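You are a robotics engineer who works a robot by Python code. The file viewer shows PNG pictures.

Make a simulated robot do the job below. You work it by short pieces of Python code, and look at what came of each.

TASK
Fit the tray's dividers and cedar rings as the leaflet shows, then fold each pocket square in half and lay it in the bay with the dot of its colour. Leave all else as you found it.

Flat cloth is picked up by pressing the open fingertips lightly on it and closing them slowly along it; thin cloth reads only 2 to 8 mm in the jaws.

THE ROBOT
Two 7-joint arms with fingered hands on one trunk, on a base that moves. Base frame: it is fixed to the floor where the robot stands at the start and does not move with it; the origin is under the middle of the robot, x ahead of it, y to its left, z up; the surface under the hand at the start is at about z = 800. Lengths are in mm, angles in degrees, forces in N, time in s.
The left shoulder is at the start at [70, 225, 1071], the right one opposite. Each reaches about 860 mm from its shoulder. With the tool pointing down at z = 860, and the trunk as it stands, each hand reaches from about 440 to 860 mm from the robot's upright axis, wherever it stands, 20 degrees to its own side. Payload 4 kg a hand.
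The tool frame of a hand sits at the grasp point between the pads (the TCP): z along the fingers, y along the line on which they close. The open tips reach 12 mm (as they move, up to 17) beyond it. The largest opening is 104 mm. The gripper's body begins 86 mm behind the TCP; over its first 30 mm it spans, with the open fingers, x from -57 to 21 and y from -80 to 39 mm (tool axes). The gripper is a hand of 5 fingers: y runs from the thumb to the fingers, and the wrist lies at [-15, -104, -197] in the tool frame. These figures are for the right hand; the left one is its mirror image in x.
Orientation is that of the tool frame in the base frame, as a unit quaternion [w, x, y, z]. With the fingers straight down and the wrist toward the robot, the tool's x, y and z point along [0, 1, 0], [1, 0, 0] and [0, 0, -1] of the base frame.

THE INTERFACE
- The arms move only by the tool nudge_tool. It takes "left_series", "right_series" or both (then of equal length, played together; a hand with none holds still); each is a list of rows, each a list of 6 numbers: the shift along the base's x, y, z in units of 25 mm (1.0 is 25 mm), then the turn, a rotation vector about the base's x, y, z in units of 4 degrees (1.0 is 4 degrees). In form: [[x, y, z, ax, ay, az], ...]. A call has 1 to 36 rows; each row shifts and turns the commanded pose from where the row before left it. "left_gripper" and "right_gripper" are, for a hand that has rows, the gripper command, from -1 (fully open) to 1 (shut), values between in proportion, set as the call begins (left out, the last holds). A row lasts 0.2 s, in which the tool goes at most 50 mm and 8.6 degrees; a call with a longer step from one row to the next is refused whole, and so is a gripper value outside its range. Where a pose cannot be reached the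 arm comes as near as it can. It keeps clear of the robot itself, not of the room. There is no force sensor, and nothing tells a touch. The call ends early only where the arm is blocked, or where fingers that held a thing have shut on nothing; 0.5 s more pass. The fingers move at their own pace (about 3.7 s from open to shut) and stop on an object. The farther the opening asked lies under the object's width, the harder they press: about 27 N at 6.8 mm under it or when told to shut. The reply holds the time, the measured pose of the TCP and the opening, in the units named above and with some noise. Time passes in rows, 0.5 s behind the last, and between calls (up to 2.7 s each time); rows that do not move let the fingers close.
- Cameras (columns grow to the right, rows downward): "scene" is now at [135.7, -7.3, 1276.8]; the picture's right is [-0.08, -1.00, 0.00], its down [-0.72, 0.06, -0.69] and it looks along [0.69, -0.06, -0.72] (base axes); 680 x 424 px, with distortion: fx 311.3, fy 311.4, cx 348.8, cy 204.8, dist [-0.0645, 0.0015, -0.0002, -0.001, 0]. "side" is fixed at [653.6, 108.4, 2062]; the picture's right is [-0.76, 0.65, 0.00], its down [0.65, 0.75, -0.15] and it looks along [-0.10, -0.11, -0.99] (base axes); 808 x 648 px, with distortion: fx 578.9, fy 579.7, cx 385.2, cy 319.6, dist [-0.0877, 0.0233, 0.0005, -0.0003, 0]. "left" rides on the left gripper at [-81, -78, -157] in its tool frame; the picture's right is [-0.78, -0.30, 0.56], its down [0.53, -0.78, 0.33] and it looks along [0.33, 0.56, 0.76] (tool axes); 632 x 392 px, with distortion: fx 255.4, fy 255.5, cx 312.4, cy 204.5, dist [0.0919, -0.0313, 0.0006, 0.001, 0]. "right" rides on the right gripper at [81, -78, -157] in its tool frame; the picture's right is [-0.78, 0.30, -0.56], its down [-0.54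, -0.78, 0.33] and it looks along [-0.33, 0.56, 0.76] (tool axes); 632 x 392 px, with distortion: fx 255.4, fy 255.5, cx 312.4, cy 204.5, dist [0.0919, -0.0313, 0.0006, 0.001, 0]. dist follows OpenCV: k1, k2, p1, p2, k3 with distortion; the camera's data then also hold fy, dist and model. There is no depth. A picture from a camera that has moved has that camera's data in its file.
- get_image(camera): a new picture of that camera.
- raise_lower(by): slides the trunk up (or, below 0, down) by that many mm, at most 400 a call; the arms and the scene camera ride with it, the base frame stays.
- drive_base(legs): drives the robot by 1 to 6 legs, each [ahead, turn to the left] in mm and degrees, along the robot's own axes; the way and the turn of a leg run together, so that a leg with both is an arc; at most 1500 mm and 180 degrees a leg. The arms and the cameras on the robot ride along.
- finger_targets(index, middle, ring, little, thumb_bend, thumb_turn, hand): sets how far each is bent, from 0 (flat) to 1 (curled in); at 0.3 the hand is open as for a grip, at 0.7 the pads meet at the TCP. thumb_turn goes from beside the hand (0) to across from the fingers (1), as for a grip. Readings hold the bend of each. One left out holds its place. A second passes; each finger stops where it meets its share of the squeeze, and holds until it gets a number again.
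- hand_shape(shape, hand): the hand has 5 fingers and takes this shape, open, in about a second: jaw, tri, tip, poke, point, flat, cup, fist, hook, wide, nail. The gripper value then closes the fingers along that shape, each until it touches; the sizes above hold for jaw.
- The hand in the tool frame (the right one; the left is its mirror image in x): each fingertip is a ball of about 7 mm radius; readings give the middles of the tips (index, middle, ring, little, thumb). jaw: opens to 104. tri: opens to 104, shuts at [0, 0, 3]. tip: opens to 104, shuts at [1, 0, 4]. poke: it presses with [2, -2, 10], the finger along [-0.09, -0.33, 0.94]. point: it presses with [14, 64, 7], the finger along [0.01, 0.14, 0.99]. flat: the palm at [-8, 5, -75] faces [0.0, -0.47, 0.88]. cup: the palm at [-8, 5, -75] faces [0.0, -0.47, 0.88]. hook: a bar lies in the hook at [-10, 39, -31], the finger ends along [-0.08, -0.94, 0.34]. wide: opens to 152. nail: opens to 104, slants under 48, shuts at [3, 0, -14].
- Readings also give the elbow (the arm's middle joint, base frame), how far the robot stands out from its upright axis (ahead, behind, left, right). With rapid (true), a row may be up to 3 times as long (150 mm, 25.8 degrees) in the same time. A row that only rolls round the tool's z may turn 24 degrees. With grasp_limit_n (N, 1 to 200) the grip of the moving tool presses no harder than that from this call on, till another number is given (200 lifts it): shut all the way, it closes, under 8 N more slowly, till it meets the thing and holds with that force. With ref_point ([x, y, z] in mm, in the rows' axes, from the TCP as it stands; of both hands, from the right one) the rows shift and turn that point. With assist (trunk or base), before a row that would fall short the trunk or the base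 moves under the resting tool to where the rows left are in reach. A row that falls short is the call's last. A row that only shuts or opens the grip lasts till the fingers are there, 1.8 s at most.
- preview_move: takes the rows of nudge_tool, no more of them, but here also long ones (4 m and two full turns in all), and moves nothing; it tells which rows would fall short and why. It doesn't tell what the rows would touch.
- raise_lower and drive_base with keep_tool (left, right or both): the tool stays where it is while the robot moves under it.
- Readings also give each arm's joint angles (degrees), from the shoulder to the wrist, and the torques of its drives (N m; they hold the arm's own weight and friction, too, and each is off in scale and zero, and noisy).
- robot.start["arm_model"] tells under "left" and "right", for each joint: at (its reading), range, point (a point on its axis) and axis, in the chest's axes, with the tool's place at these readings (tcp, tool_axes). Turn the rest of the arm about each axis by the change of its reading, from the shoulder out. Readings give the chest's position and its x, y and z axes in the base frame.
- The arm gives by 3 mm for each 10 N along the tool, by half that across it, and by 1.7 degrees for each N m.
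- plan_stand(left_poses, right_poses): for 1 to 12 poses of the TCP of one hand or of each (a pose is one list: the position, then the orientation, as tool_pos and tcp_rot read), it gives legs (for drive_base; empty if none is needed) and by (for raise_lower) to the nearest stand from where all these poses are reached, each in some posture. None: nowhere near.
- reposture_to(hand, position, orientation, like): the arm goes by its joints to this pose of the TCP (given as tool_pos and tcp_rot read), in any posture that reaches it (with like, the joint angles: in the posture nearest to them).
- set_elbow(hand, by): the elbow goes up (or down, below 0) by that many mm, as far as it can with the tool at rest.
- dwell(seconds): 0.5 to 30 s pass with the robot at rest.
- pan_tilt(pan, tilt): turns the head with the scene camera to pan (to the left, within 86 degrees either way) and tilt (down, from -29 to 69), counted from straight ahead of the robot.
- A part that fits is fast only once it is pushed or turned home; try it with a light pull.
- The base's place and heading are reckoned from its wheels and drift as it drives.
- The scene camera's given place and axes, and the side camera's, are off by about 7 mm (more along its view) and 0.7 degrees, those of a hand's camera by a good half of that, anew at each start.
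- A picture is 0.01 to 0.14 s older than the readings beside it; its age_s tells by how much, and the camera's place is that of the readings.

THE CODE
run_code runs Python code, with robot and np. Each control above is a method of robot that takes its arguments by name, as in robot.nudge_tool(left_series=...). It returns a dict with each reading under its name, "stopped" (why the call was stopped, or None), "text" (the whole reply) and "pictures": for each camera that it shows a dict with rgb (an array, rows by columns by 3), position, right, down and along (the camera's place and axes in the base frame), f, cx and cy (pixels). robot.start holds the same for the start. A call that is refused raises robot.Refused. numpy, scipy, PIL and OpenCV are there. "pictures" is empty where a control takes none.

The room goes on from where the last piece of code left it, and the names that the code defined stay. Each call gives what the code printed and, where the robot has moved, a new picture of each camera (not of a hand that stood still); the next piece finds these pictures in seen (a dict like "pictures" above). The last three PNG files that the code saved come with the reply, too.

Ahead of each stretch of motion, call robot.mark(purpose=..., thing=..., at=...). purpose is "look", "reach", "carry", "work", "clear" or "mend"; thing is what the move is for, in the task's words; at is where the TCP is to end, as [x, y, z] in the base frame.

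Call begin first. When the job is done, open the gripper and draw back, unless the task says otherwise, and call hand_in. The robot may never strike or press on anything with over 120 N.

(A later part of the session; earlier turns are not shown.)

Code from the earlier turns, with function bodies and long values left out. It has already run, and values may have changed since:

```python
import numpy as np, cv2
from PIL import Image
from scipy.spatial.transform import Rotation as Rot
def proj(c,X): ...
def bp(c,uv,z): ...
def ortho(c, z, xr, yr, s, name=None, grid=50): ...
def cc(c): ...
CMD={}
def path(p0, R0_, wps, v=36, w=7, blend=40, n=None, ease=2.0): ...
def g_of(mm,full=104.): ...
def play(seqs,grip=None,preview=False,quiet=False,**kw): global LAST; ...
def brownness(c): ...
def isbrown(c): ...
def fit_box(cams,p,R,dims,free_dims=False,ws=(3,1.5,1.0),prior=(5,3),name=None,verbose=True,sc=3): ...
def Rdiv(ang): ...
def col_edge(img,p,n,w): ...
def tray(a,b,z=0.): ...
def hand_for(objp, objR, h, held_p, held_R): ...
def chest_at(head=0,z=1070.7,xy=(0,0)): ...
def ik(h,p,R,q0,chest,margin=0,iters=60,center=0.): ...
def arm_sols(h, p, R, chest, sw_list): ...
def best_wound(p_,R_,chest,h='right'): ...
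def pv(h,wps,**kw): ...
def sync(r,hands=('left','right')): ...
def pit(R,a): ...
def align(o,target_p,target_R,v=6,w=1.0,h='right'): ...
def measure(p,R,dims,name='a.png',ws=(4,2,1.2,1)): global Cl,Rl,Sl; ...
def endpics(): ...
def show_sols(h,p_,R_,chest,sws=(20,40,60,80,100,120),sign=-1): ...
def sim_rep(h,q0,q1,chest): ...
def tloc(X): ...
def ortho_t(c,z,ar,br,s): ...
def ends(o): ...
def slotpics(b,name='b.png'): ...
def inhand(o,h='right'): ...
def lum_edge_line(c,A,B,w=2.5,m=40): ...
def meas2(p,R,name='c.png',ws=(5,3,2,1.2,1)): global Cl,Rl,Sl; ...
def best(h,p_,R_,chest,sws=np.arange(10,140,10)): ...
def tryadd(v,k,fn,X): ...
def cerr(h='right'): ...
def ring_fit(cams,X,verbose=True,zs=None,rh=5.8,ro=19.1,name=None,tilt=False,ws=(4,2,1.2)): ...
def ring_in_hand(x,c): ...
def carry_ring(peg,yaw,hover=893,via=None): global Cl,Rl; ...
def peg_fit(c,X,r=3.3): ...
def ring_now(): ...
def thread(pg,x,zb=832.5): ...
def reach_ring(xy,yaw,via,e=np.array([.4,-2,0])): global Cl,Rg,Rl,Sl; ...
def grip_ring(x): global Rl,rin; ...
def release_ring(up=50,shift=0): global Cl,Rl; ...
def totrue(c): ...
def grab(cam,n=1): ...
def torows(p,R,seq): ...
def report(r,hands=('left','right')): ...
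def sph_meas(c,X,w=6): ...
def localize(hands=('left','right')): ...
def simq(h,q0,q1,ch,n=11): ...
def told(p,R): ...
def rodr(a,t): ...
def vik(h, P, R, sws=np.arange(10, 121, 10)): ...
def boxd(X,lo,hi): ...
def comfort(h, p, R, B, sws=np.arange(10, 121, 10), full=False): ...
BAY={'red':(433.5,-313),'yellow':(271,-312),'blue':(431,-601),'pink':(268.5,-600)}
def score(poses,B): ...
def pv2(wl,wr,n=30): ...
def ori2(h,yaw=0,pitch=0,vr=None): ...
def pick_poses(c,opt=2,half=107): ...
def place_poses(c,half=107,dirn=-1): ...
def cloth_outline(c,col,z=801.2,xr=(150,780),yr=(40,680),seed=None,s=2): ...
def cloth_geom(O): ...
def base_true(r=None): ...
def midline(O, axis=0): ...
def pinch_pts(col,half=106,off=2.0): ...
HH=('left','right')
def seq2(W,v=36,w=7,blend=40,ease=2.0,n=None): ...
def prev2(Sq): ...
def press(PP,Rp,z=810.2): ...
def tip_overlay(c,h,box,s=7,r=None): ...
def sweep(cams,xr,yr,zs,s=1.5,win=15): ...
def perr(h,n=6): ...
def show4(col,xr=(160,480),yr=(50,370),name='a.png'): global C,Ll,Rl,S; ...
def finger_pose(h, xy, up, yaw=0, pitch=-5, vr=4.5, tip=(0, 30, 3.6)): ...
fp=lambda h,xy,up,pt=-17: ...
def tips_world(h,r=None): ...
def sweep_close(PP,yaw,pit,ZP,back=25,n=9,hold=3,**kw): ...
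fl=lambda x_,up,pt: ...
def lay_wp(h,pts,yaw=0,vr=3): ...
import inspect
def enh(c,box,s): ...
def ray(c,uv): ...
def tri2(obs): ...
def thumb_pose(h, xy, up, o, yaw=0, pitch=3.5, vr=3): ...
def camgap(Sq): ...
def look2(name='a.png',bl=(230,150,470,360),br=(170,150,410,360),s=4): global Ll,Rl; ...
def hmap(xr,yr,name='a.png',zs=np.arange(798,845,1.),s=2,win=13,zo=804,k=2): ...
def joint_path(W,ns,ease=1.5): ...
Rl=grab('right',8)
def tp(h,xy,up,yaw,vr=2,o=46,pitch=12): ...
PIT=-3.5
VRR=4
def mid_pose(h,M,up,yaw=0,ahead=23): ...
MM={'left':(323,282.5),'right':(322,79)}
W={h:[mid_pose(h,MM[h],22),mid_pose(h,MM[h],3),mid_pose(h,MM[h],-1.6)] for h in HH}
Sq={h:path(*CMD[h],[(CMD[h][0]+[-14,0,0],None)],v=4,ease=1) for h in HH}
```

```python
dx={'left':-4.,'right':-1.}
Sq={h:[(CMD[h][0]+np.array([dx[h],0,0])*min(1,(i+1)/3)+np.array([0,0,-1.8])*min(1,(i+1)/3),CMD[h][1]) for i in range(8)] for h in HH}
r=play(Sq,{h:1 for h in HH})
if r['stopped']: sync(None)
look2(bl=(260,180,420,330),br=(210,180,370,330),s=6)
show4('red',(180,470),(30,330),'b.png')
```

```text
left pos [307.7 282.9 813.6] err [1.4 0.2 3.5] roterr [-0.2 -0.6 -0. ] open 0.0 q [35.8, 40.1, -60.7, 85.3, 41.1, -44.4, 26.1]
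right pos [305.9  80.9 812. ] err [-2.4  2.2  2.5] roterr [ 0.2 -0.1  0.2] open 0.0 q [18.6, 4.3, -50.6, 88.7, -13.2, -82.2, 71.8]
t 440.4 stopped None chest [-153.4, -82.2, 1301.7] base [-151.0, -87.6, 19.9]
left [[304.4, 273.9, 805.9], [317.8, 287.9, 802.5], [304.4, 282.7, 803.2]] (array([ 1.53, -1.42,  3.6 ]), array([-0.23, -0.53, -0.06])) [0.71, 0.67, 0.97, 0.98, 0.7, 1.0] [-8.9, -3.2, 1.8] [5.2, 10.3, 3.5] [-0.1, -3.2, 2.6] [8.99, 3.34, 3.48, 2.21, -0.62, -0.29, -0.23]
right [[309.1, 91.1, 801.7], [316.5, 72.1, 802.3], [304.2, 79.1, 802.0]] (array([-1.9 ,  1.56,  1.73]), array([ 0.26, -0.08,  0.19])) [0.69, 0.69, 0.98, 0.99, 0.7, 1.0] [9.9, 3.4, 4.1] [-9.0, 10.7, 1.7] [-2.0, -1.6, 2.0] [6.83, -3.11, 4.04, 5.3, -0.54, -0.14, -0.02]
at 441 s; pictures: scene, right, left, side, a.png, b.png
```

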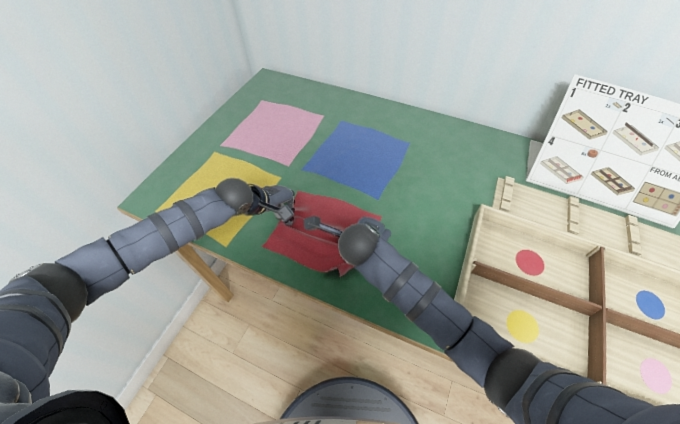

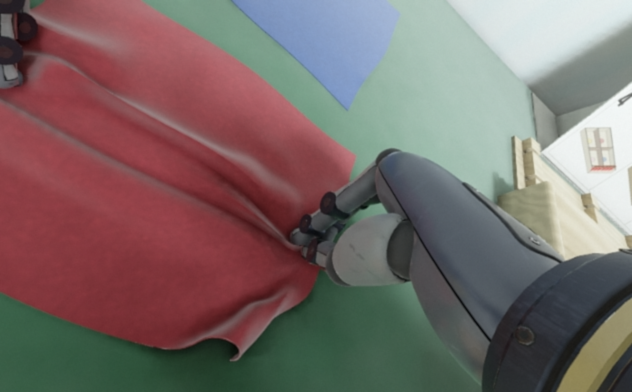

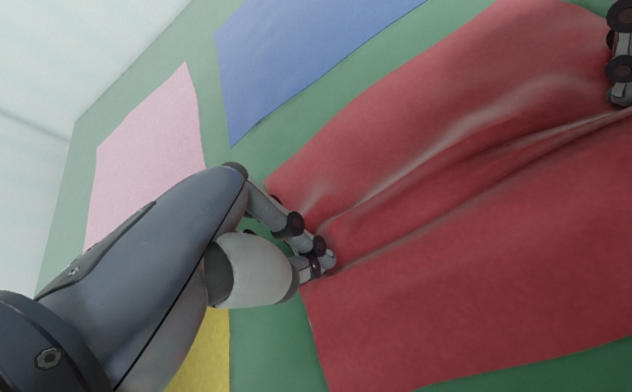

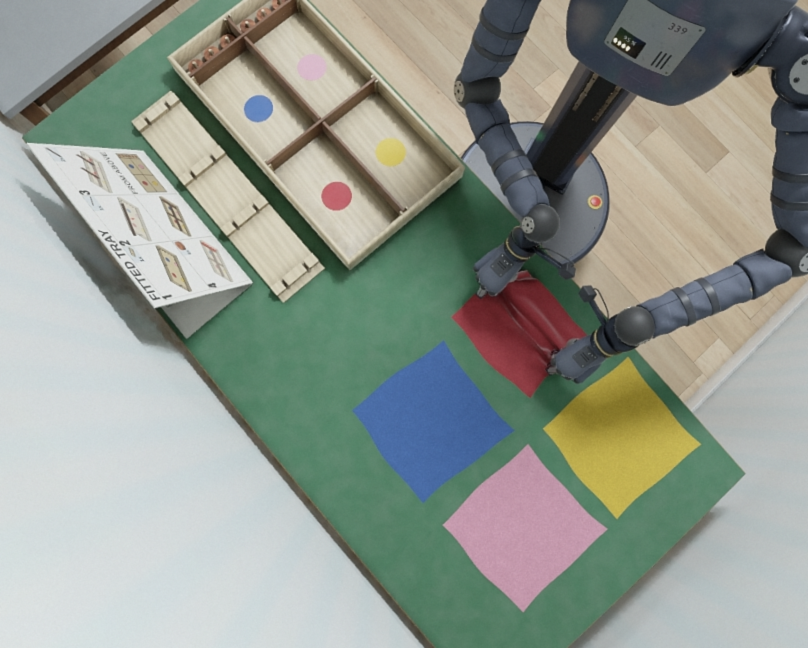

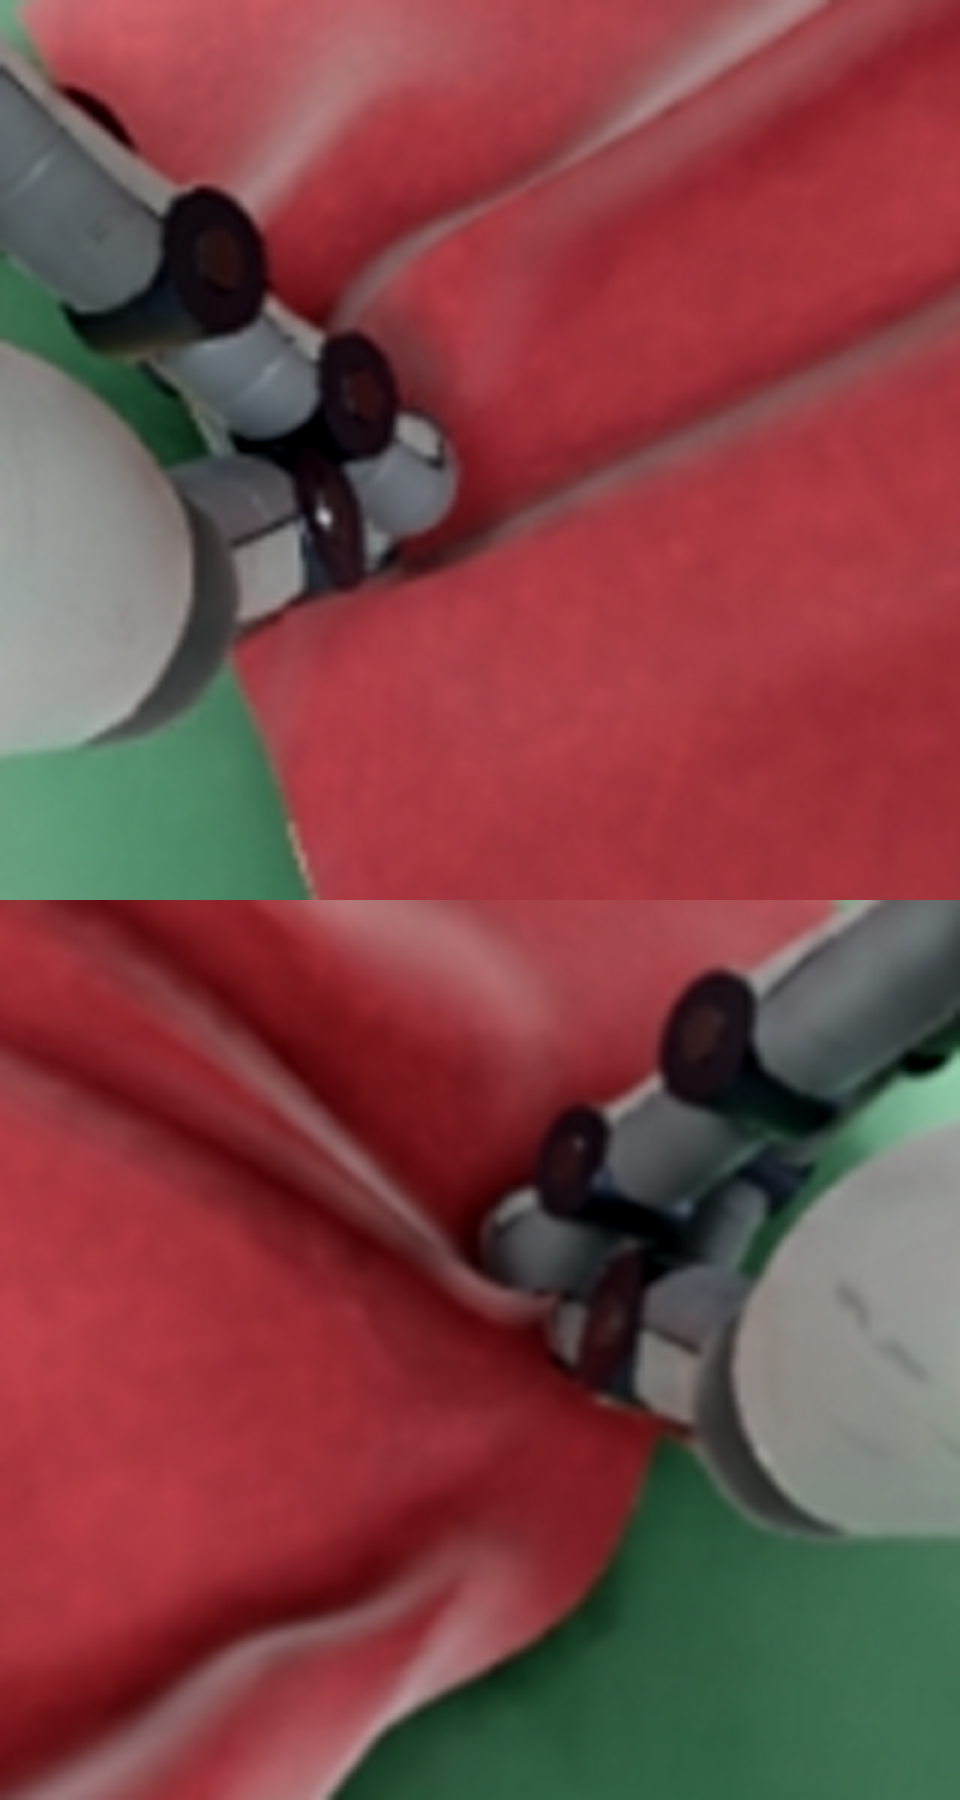

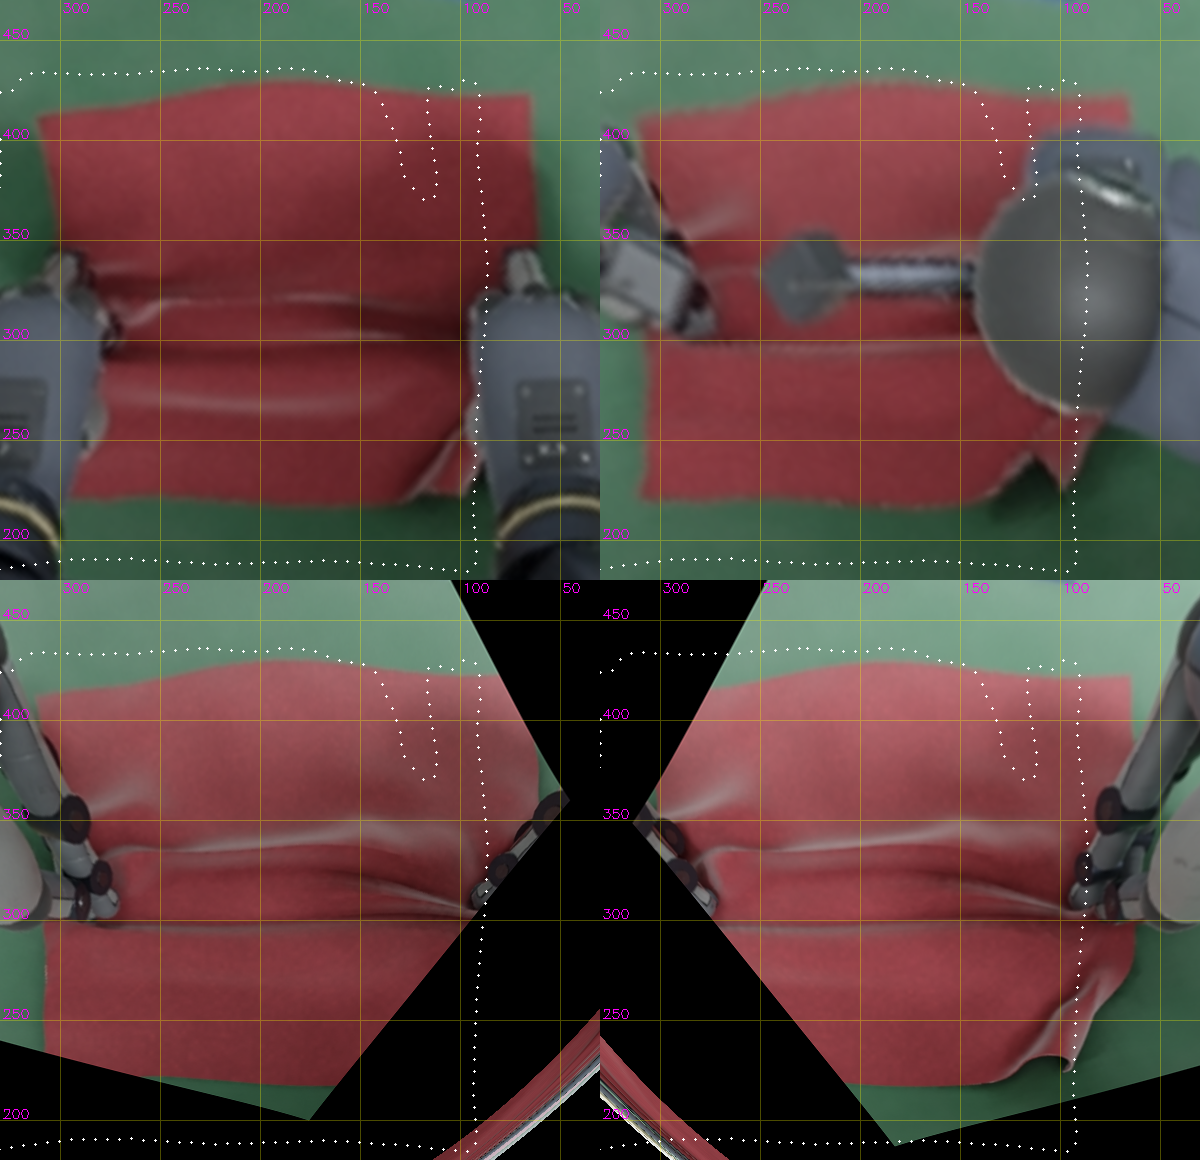

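```python
W={'left':[(np.array([307,281,835.]),ori2('left',0,-2,4)),(np.array([318,280,900.]),ori2('left',0,3,4)),(np.array([345,280,965.]),ori2('left',0,10,4))],
   'right':[(np.array([307,81,835.]),ori2('right',0,-2,4)),(np.array([318,82,900.]),ori2('right',0,3,4)),(np.array([345,82,965.]),ori2('right',0,10,4))]}
Sq=joint_path(W,[3,3,3]); print(camgap(Sq)); prev2(Sq)
robot.mark(purpose='work',thing='red pocket square',at=[345,280,965])
r=play(Sq); print(r['left_fingertips'],r['right_fingertips'])
C=grab('scene',4); Ll=grab('left',4); Rl=grab('right',4)
Image.fromarray(enh(C,(250,130,430,280),6)).save('a.png')
Image.fromarray(np.vstack([Ll['rgb'],Rl['rgb']])).resize((1264,1568),Image.LANCZOS).save('b.png')
```

```text
[29, 28, 26, 25, 25, 24, 23, 23, 23, 23, 23]
left pos [346.5 280.1 964.4] err [ 1.5  0.1 -0.6] roterr [-0.2  0.2 -0.1] open 0.0 q [40.6, 46.0, -52.8, 102.5, 39.3, -50.7, 31.9]
right pos [344.2  82.7 965.9] err [-0.8  0.7  0.9] roterr [-0.1  0.1  0.3] open 0.0 q [27.4, 4.3, -51.2, 105.2, -18.8, -98.5, 65.4]
t 443.2 stopped None chest [-151.8, -81.9, 1301.4] base [-150.9, -87.6, 19.9]
[[-7.2, -2.2, 2.5], [8.4, 9.8, 4.6], [25.5, -4.6, -65.8], [37.0, -5.0, -72.1], [1.3, -2.5, 2.8]] [[9.7, 2.3, 4.1], [-9.0, 10.7, 1.7], [-24.8, -4.8, -65.4], [-37.0, -5.1, -70.1], [-2.5, 0.3, 1.1]]
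at 445 s; pictures: scene, right, left, side, a.png, b.png
```

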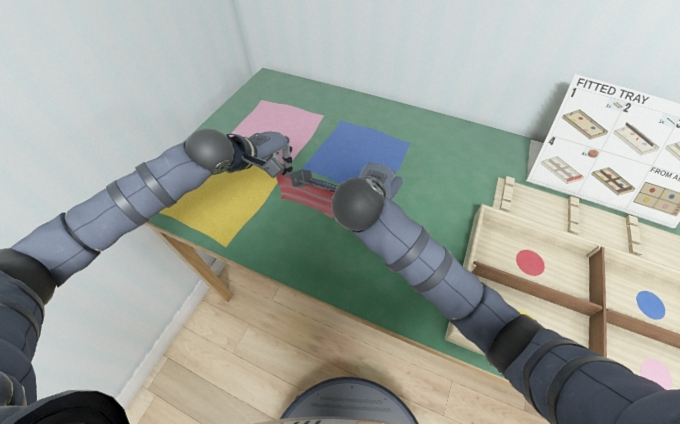

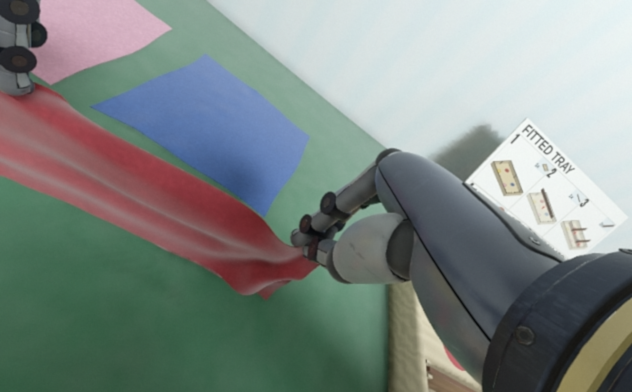

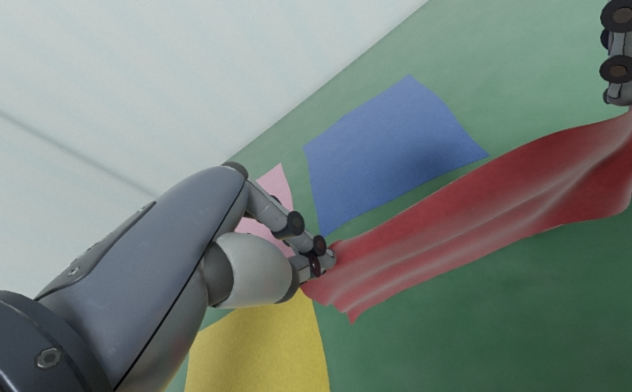

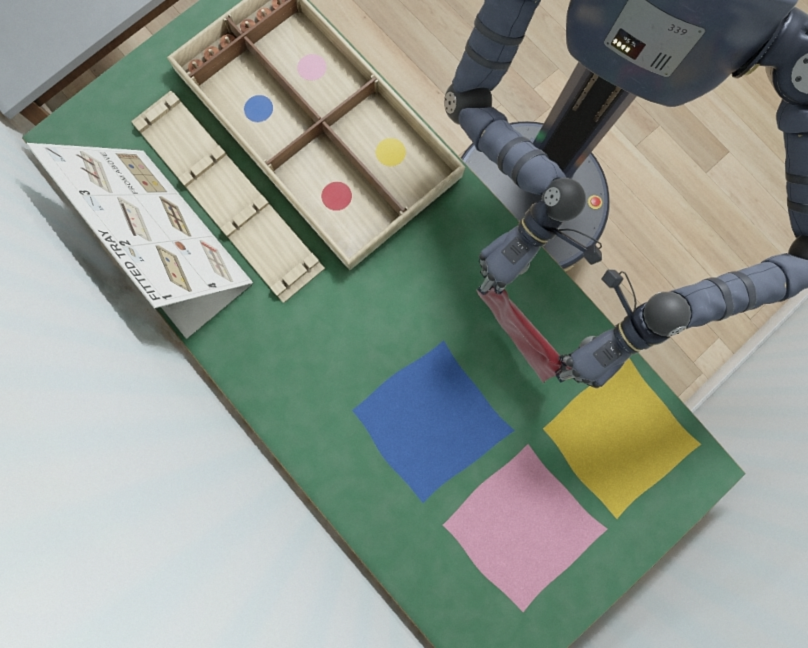

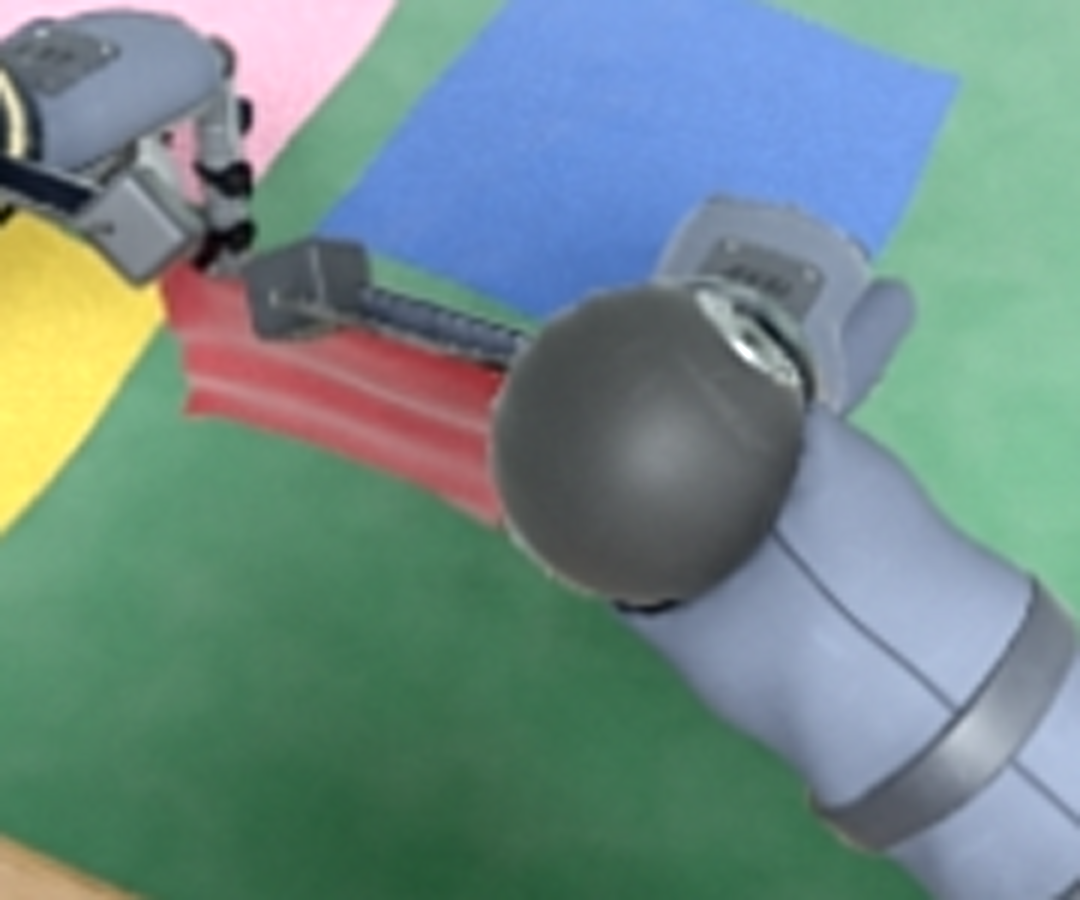

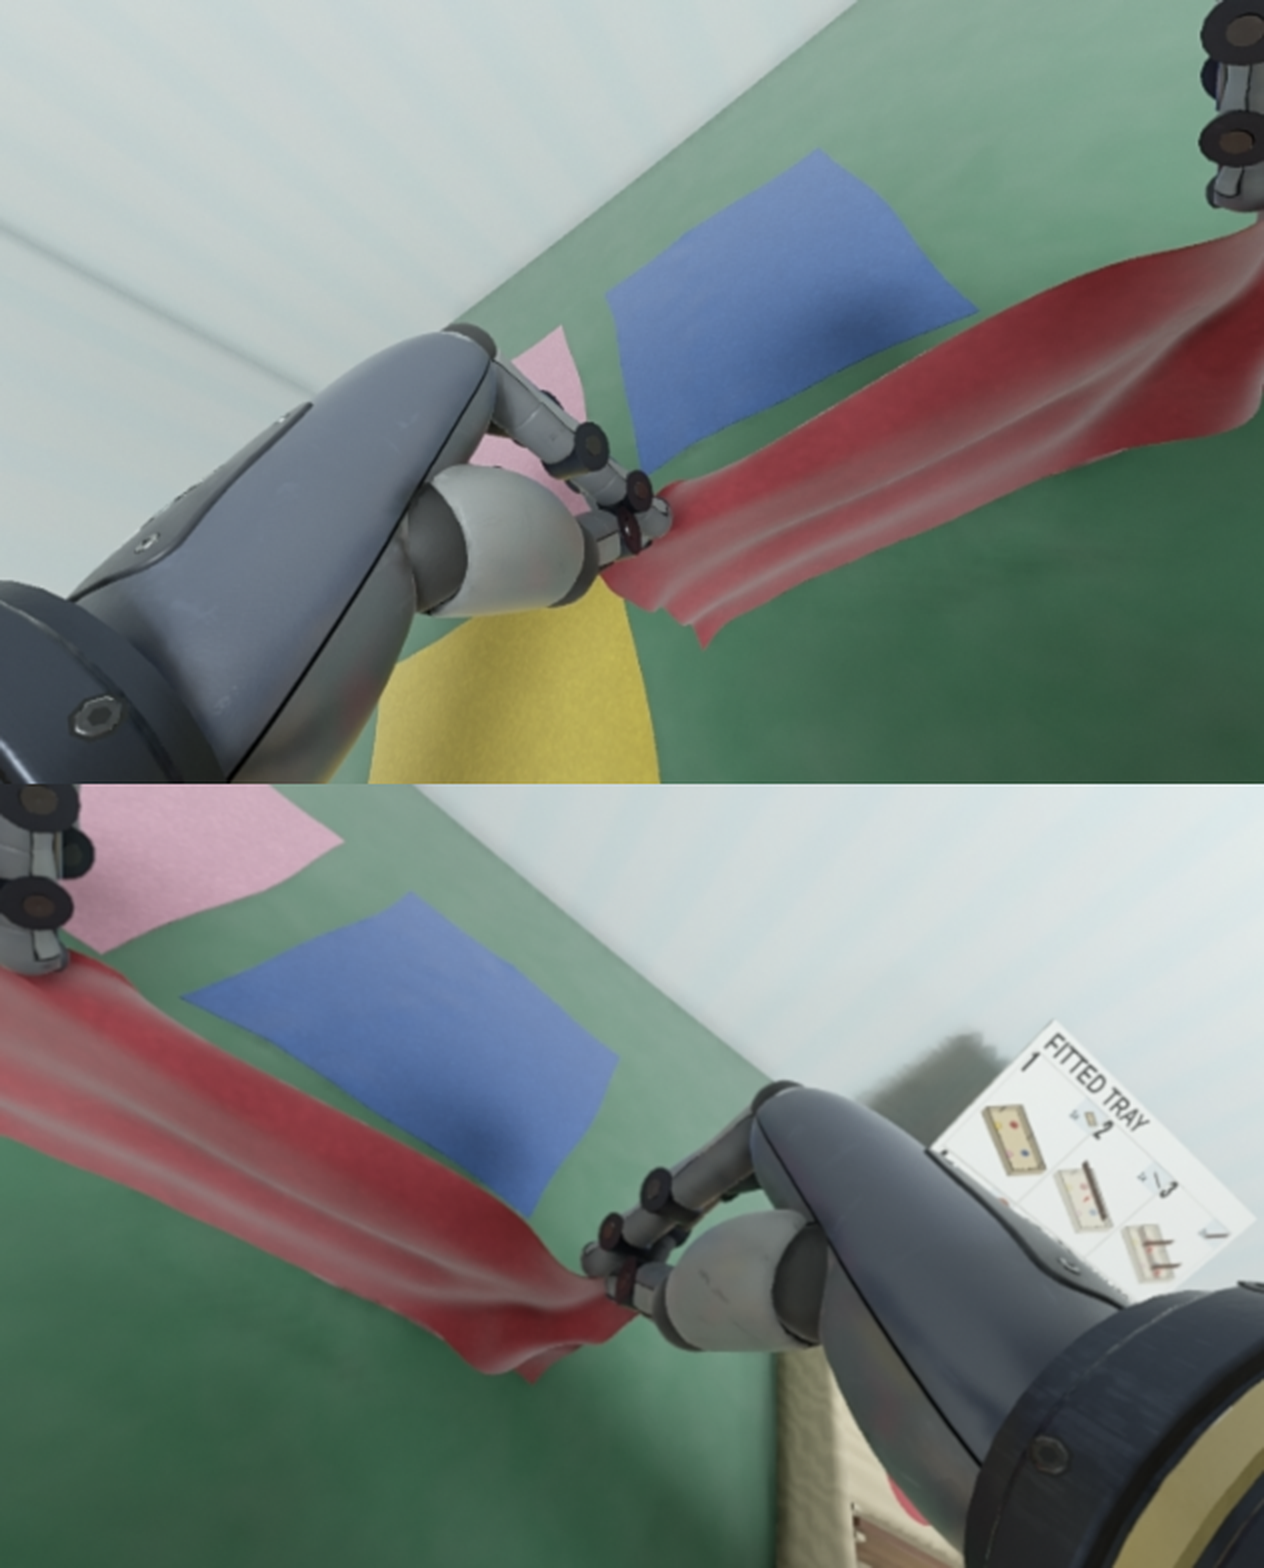

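```python
S=grab('side',10)
print('near left',tri2([(Ll,(353,323.5)),(C,(280.6,198.5))]))
Image.fromarray(enh(S,(460,275,590,400),8)).save('a.png')
Image.fromarray(enh(Rl,(190,210,340,315),7)).save('b.png')
for z in (840,860,880,900): print(z,bp(cc(Rl),(266,299.5),z).round(0),bp(cc(Rl),(243,294.5),z).round(0))
```

```text
near left (array([329.3, 304.3, 868.5]), [0.0, 0.0])
840 [345.  60. 840.] [340.  86. 840.]
860 [337.  66. 860.] [332.  90. 860.]
880 [329.  73. 880.] [324.  95. 880.]
900 [321.  80. 900.] [317. 100. 900.]
at 445 s; pictures: a.png, b.png
```

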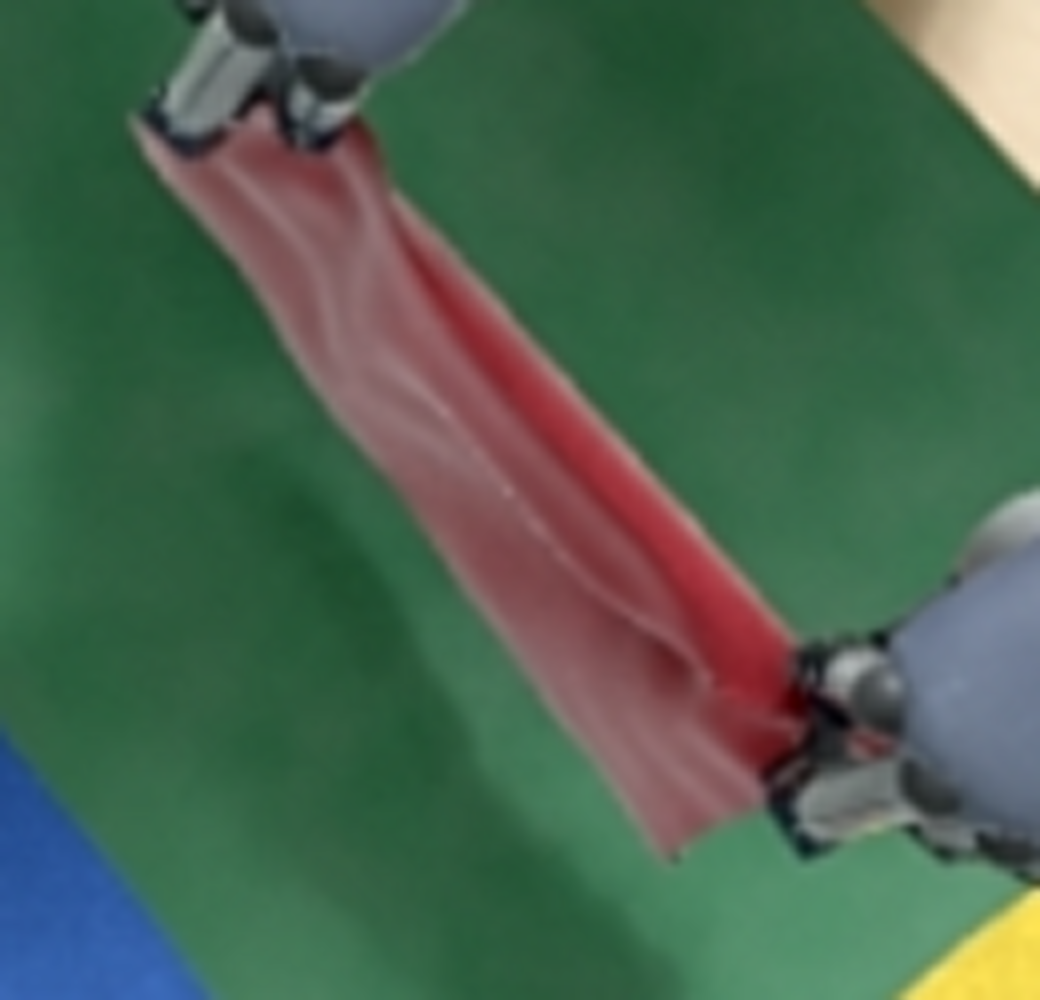

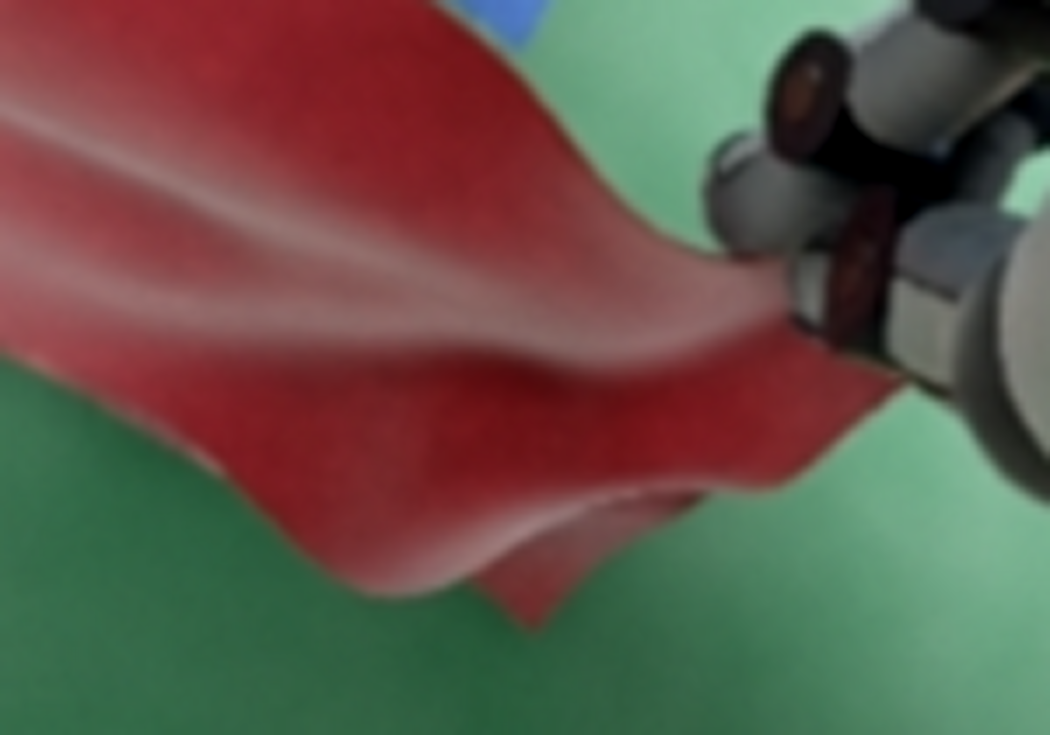

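```python
print('far right',tri2([(Rl,(265.7,299.6)),(S,(476,289))]))
for z in (840,850,860,870,880): print(z,bp(cc(S),(543,381.6),z).round(0),bp(cc(S),(476,289),z).round(0))
Z,Q=0,0
print(base_true())
for c_ in ('red',):
    B=np.array([[bx,by,hd,z] for bx in (-151,) for by in (-86,) for hd in range(-40,15,5) for z in (1260,1302,1350)],float)
    sc=score(place_poses(c_,half=99),B)
    for b,s_ in zip(B,sc): print(b,round(s_,1),end=' | ')
```

```text
far right (array([347. ,  57.8, 834.6]), [0.3, 0.3])
840 [375. 300. 840.] [348.  58. 840.]
850 [377. 298. 850.] [351.  58. 850.]
860 [380. 297. 860.] [353.  59. 860.]
870 [382. 295. 870.] [356.  59. 870.]
880 [384. 294. 880.] [358.  59. 880.]
[-149.09632182  -86.29165248   19.72875309 1301.4       ]
[-151.  -86.  -40. 1260.] 8.0 | [-151.  -86.  -40. 1302.] -4.7 | [-151.  -86.  -40. 1350.] -22.1 | [-151.  -86.  -35. 1260.] 21.1 | [-151.  -86.  -35. 1302.] 14.5 | [-151.  -86.  -35. 1350.] -3.4 | [-151.  -86.  -30. 1260.] 23.0 | [-151.  -86.  -30. 1302.] 28.0 | [-151.  -86.  -30. 1350.] 15.3 | [-151.  -86.  -25. 1260.] 24.4 | [-151.  -86.  -25. 1302.] 33.3 | [-151.  -86.  -25. 1350.] 33.1 | [-151.  -86.  -20. 1260.] 26.2 | [-151.  -86.  -20. 1302.] 34.3 | [-151.  -86.  -20. 1350.] 37.5 | [-151.  -86.  -15. 1260.] 28.3 | [-151.  -86.  -15. 1302.] 33.6 | [-151.  -86.  -15. 1350.] 33.6 | [-151.  -86.  -10. 1260.] 29.7 | [-151.  -86.  -10. 1302.] 30.6 | [-151.  -86.  -10. 1350.] 27.9 | [-151.  -86.   -5. 1260.] 24.9 | [-151.  -86.   -5. 1302.] 23.2 | [-151.  -86.   -5. 1350.] 20.4 | [-151.  -86.    0. 1260.] 17.4 | [-151.  -86.    0. 1302.] 15.5 | [-151.  -86.    0. 1350.] 12.4 | [-151.  -86.    5. 1260.] 9.6 | [-151.  -86.    5. 1302.] 7.6 | [-151.  -86.    5. 1350.] 3.4 | [-151.  -86.   10. 1260.] 1.5 | [-151.  -86.   10. 1302.]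 -1.3 | [-151.  -86.   10. 1350.] -8.7 |
at 445 s; pictures: none, as the robot has not moved
```

```python
Ll=grab('left',12); Rl=grab('right',12)
def epi(cA,uv,cB,im,box,s,col,zs=np.arange(840,930,10)):
    for z in zs:
        q=proj(cc(cB),bp(cc(cA),uv,z))[0]; p=(int((q[0]-box[0]+.5)*s),int((q[1]-box[1]+.5)*s)); cv2.circle(im,p,3,col,-1)
        if z%20==0: cv2.putText(im,str(z),(p[0]+3,p[1]-3),0,.4,col,1)
box=(500,95,632,250); im=enh(Ll,box,7)
for uv,col in (((245,294.8),(255,255,0)),((221,277),(0,255,255)),((279.5,280.3),(255,255,255))): epi(Rl,uv,Ll,im,box,7,col)
Image.fromarray(im).save('a.png')
```

```text
at 445 s; pictures: a.png
```

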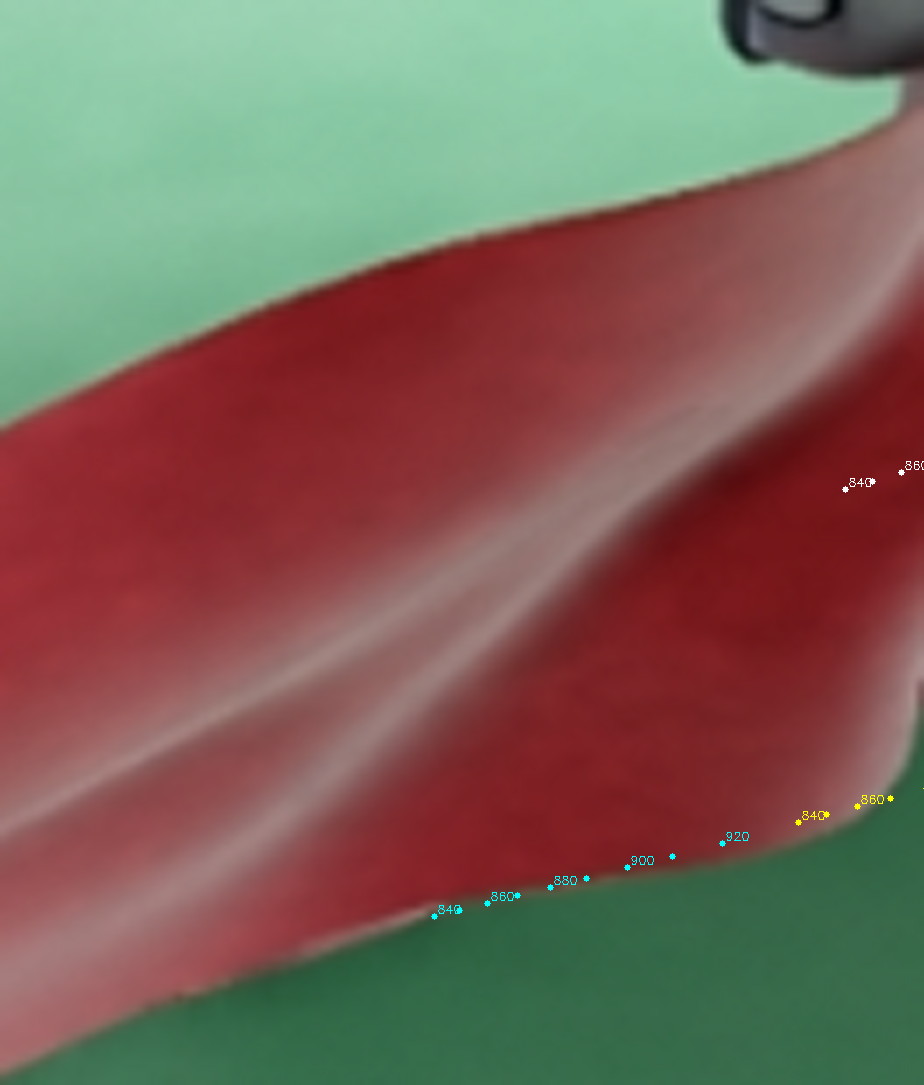

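```python
def pair(cx,cy,z,yaw=0,pitch=0,half=99,vr=4,dz=0):
    u=np.array([-np.sin(np.radians(yaw)),np.cos(np.radians(yaw)),0]); c=np.array([cx,cy,z],float)
    return {'left':(c+u*half+[0,0,dz],ori2('left',yaw,pitch,vr)),'right':(c-u*half-[0,0,dz],ori2('right',yaw,pitch,vr))}
def pairs(L): return {h:[p[h] for p in L] for h in HH}
def pose_list(L): return [(h,p[h][0],p[h][1]) for p in L for h in HH]
bx,by=BAY['red']; xn=bx-78.5
LAY=[pair(xn-45,by,1005,0,10),pair(xn-40,by,960,0,8),pair(xn+5,by,890,0,3),pair(xn+55,by,852,0,0),pair(xn+112,by,850,0,0)]
for hd in (-10,-15,-20,-25,-30):
    B=np.array([[-149,-86,hd,z] for z in (1260,1302,1350)],float); print(hd,score(pose_list(LAY),B).round(0))
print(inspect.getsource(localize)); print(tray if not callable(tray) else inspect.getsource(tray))
```

```text
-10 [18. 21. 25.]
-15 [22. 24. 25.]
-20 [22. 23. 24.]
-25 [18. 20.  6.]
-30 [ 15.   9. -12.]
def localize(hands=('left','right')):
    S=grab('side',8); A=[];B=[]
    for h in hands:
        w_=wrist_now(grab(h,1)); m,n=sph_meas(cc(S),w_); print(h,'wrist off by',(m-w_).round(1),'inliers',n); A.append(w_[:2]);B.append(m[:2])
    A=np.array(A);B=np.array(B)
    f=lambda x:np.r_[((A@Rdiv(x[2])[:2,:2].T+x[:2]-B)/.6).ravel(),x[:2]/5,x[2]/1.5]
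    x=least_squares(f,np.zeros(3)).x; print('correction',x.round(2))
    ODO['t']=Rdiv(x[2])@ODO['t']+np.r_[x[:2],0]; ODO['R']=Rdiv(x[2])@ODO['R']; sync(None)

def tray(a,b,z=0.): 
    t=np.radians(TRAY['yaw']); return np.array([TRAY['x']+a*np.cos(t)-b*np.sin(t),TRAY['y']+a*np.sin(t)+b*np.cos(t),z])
at 445 s; pictures: none, as the robot has not moved
```

```python
def pre_turn(P,turn):
    b=base_true(); Rz=Rot.from_euler('z',-turn,degrees=True); c=np.array([b[0],b[1],0])
    return {h:(c+Rz.apply(P[h][0]-c),Rz*P[h][1]) for h in HH}
P0=pre_turn(LAY[0],-36); cen=(P0['left'][0]+P0['right'][0])/2; print(cen)
n=10; L_=[pair(345+(cen[0]-345)*t,181+(cen[1]-181)*t,965+40*min(1,t*2),36*t,10) for t in np.linspace(.2,1,5)]
Sq=joint_path(pairs(L_),[1.8]*5,ease=2.5); print(camgap(Sq)); pr=prev2(Sq)
robot.mark(purpose='carry',thing='red pocket square',at=[467,-313,850])
r=play(Sq)
if not r['stopped']:
    r=robot.drive_base(legs=[[0,-36]]); LAST=r; print(r['stopped'],r['robot x, y, heading']); sync(None); localize(); print(base_true(),{h:CMD[h][0].round(1) for h in HH})
```

```text
[ 355.57622783    0.14748896 1005.        ]
[23, 23, 23, 23, 23, 23, 23, 23, 23, 23, 23, 23]
left pos [ 299.2   80.1 1004.4] err [ 1.8 -0.2 -0.6] roterr [-0.  -0.1 -0.2] open 0.0 q [38.3, 10.5, -64.3, 115.4, -7.0, -110.1, 76.5]
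right pos [ 413.1  -79.3 1005.2] err [-0.6  0.7  0.2] roterr [ 0.2 -0.  -0. ] open 0.0 q [23.1, 43.2, -29.2, 118.9, 34.6, -66.8, 28.5]
t 447.5 stopped None chest [-151.7, -82.2, 1301.8] base [-150.9, -87.6, 19.9]
None [-152.7, -84.0, -15.8]
left wrist off by [0.7 1.9 0. ] inliers 45
right wrist off by [0.1 1.5 0. ] inliers 12
correction [ 1.06  2.11 -0.13]
[-150.00946321  -80.23897053  -16.09889478 1301.8       ] {'left': array([ 309.6, -209.6, 1004.1]), 'right': array([ 309.6, -404.7, 1005.1])}
at 459 s; pictures: scene, right, left, side
```

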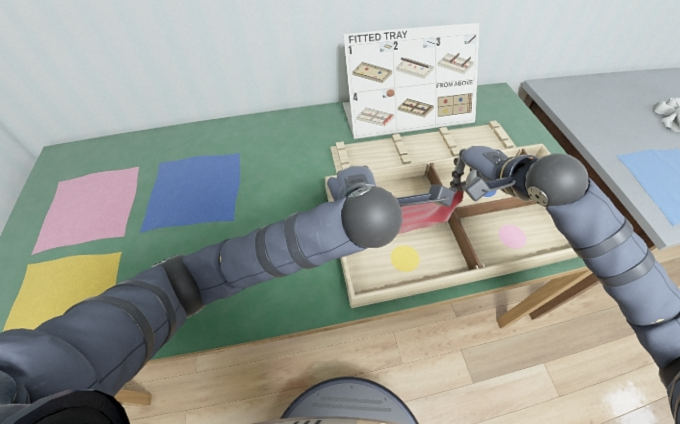

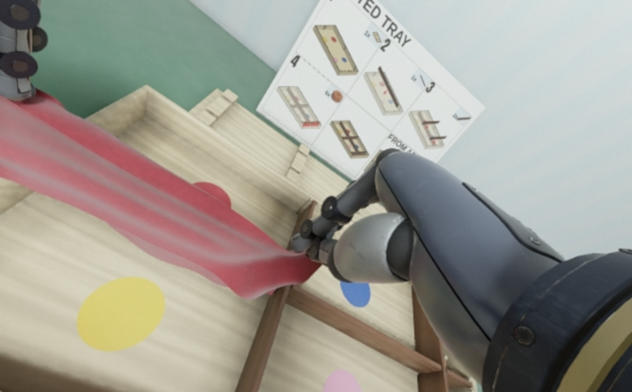

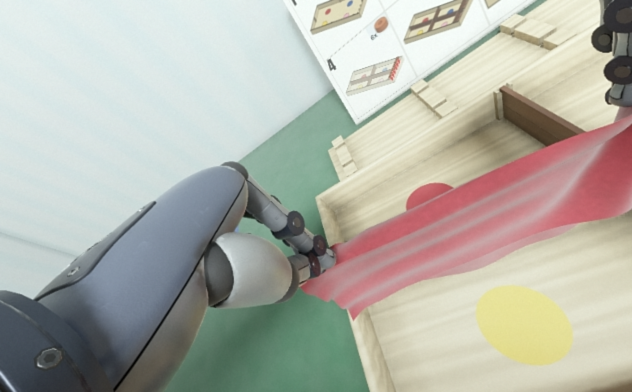

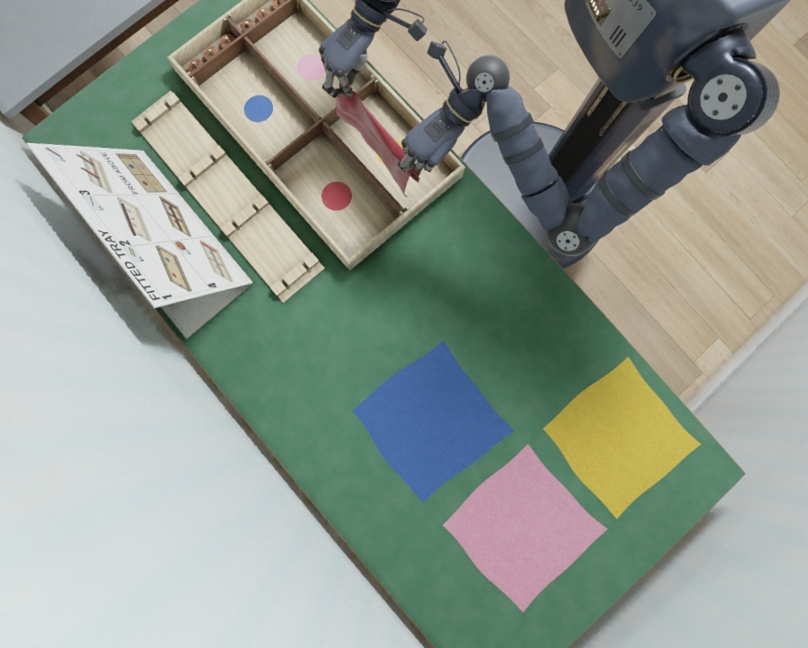

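```python
Ll=grab('left',6); Rl=grab('right',6); C=grab('scene',6); S=grab('side',6)
def bay_view(col,name='a.png',z=856,s=2.0,m=60,cams=None):
    bx,by=BAY[col]; xr=(bx-78.5-m,bx+78.5+m); yr=(by-141-m,by+141+m); ims=[]
    for c in cams or (S,C,Ll,Rl):
        im=ortho(cc(c),z,xr,yr,s); 
        cv2.rectangle(im,(int(m*s),int(m*s)),(int((m+282)*s),int((m+157)*s)),(0,255,0),1); ims.append(im)
    Image.fromarray(np.vstack([np.hstack(ims[:2]),np.hstack(ims[2:])])).save(name)
bay_view('red')
Image.fromarray(enh(C,(380,160,500,245),8)).save('b.png')
```

```text
at 468 s; pictures: a.png, b.png
```

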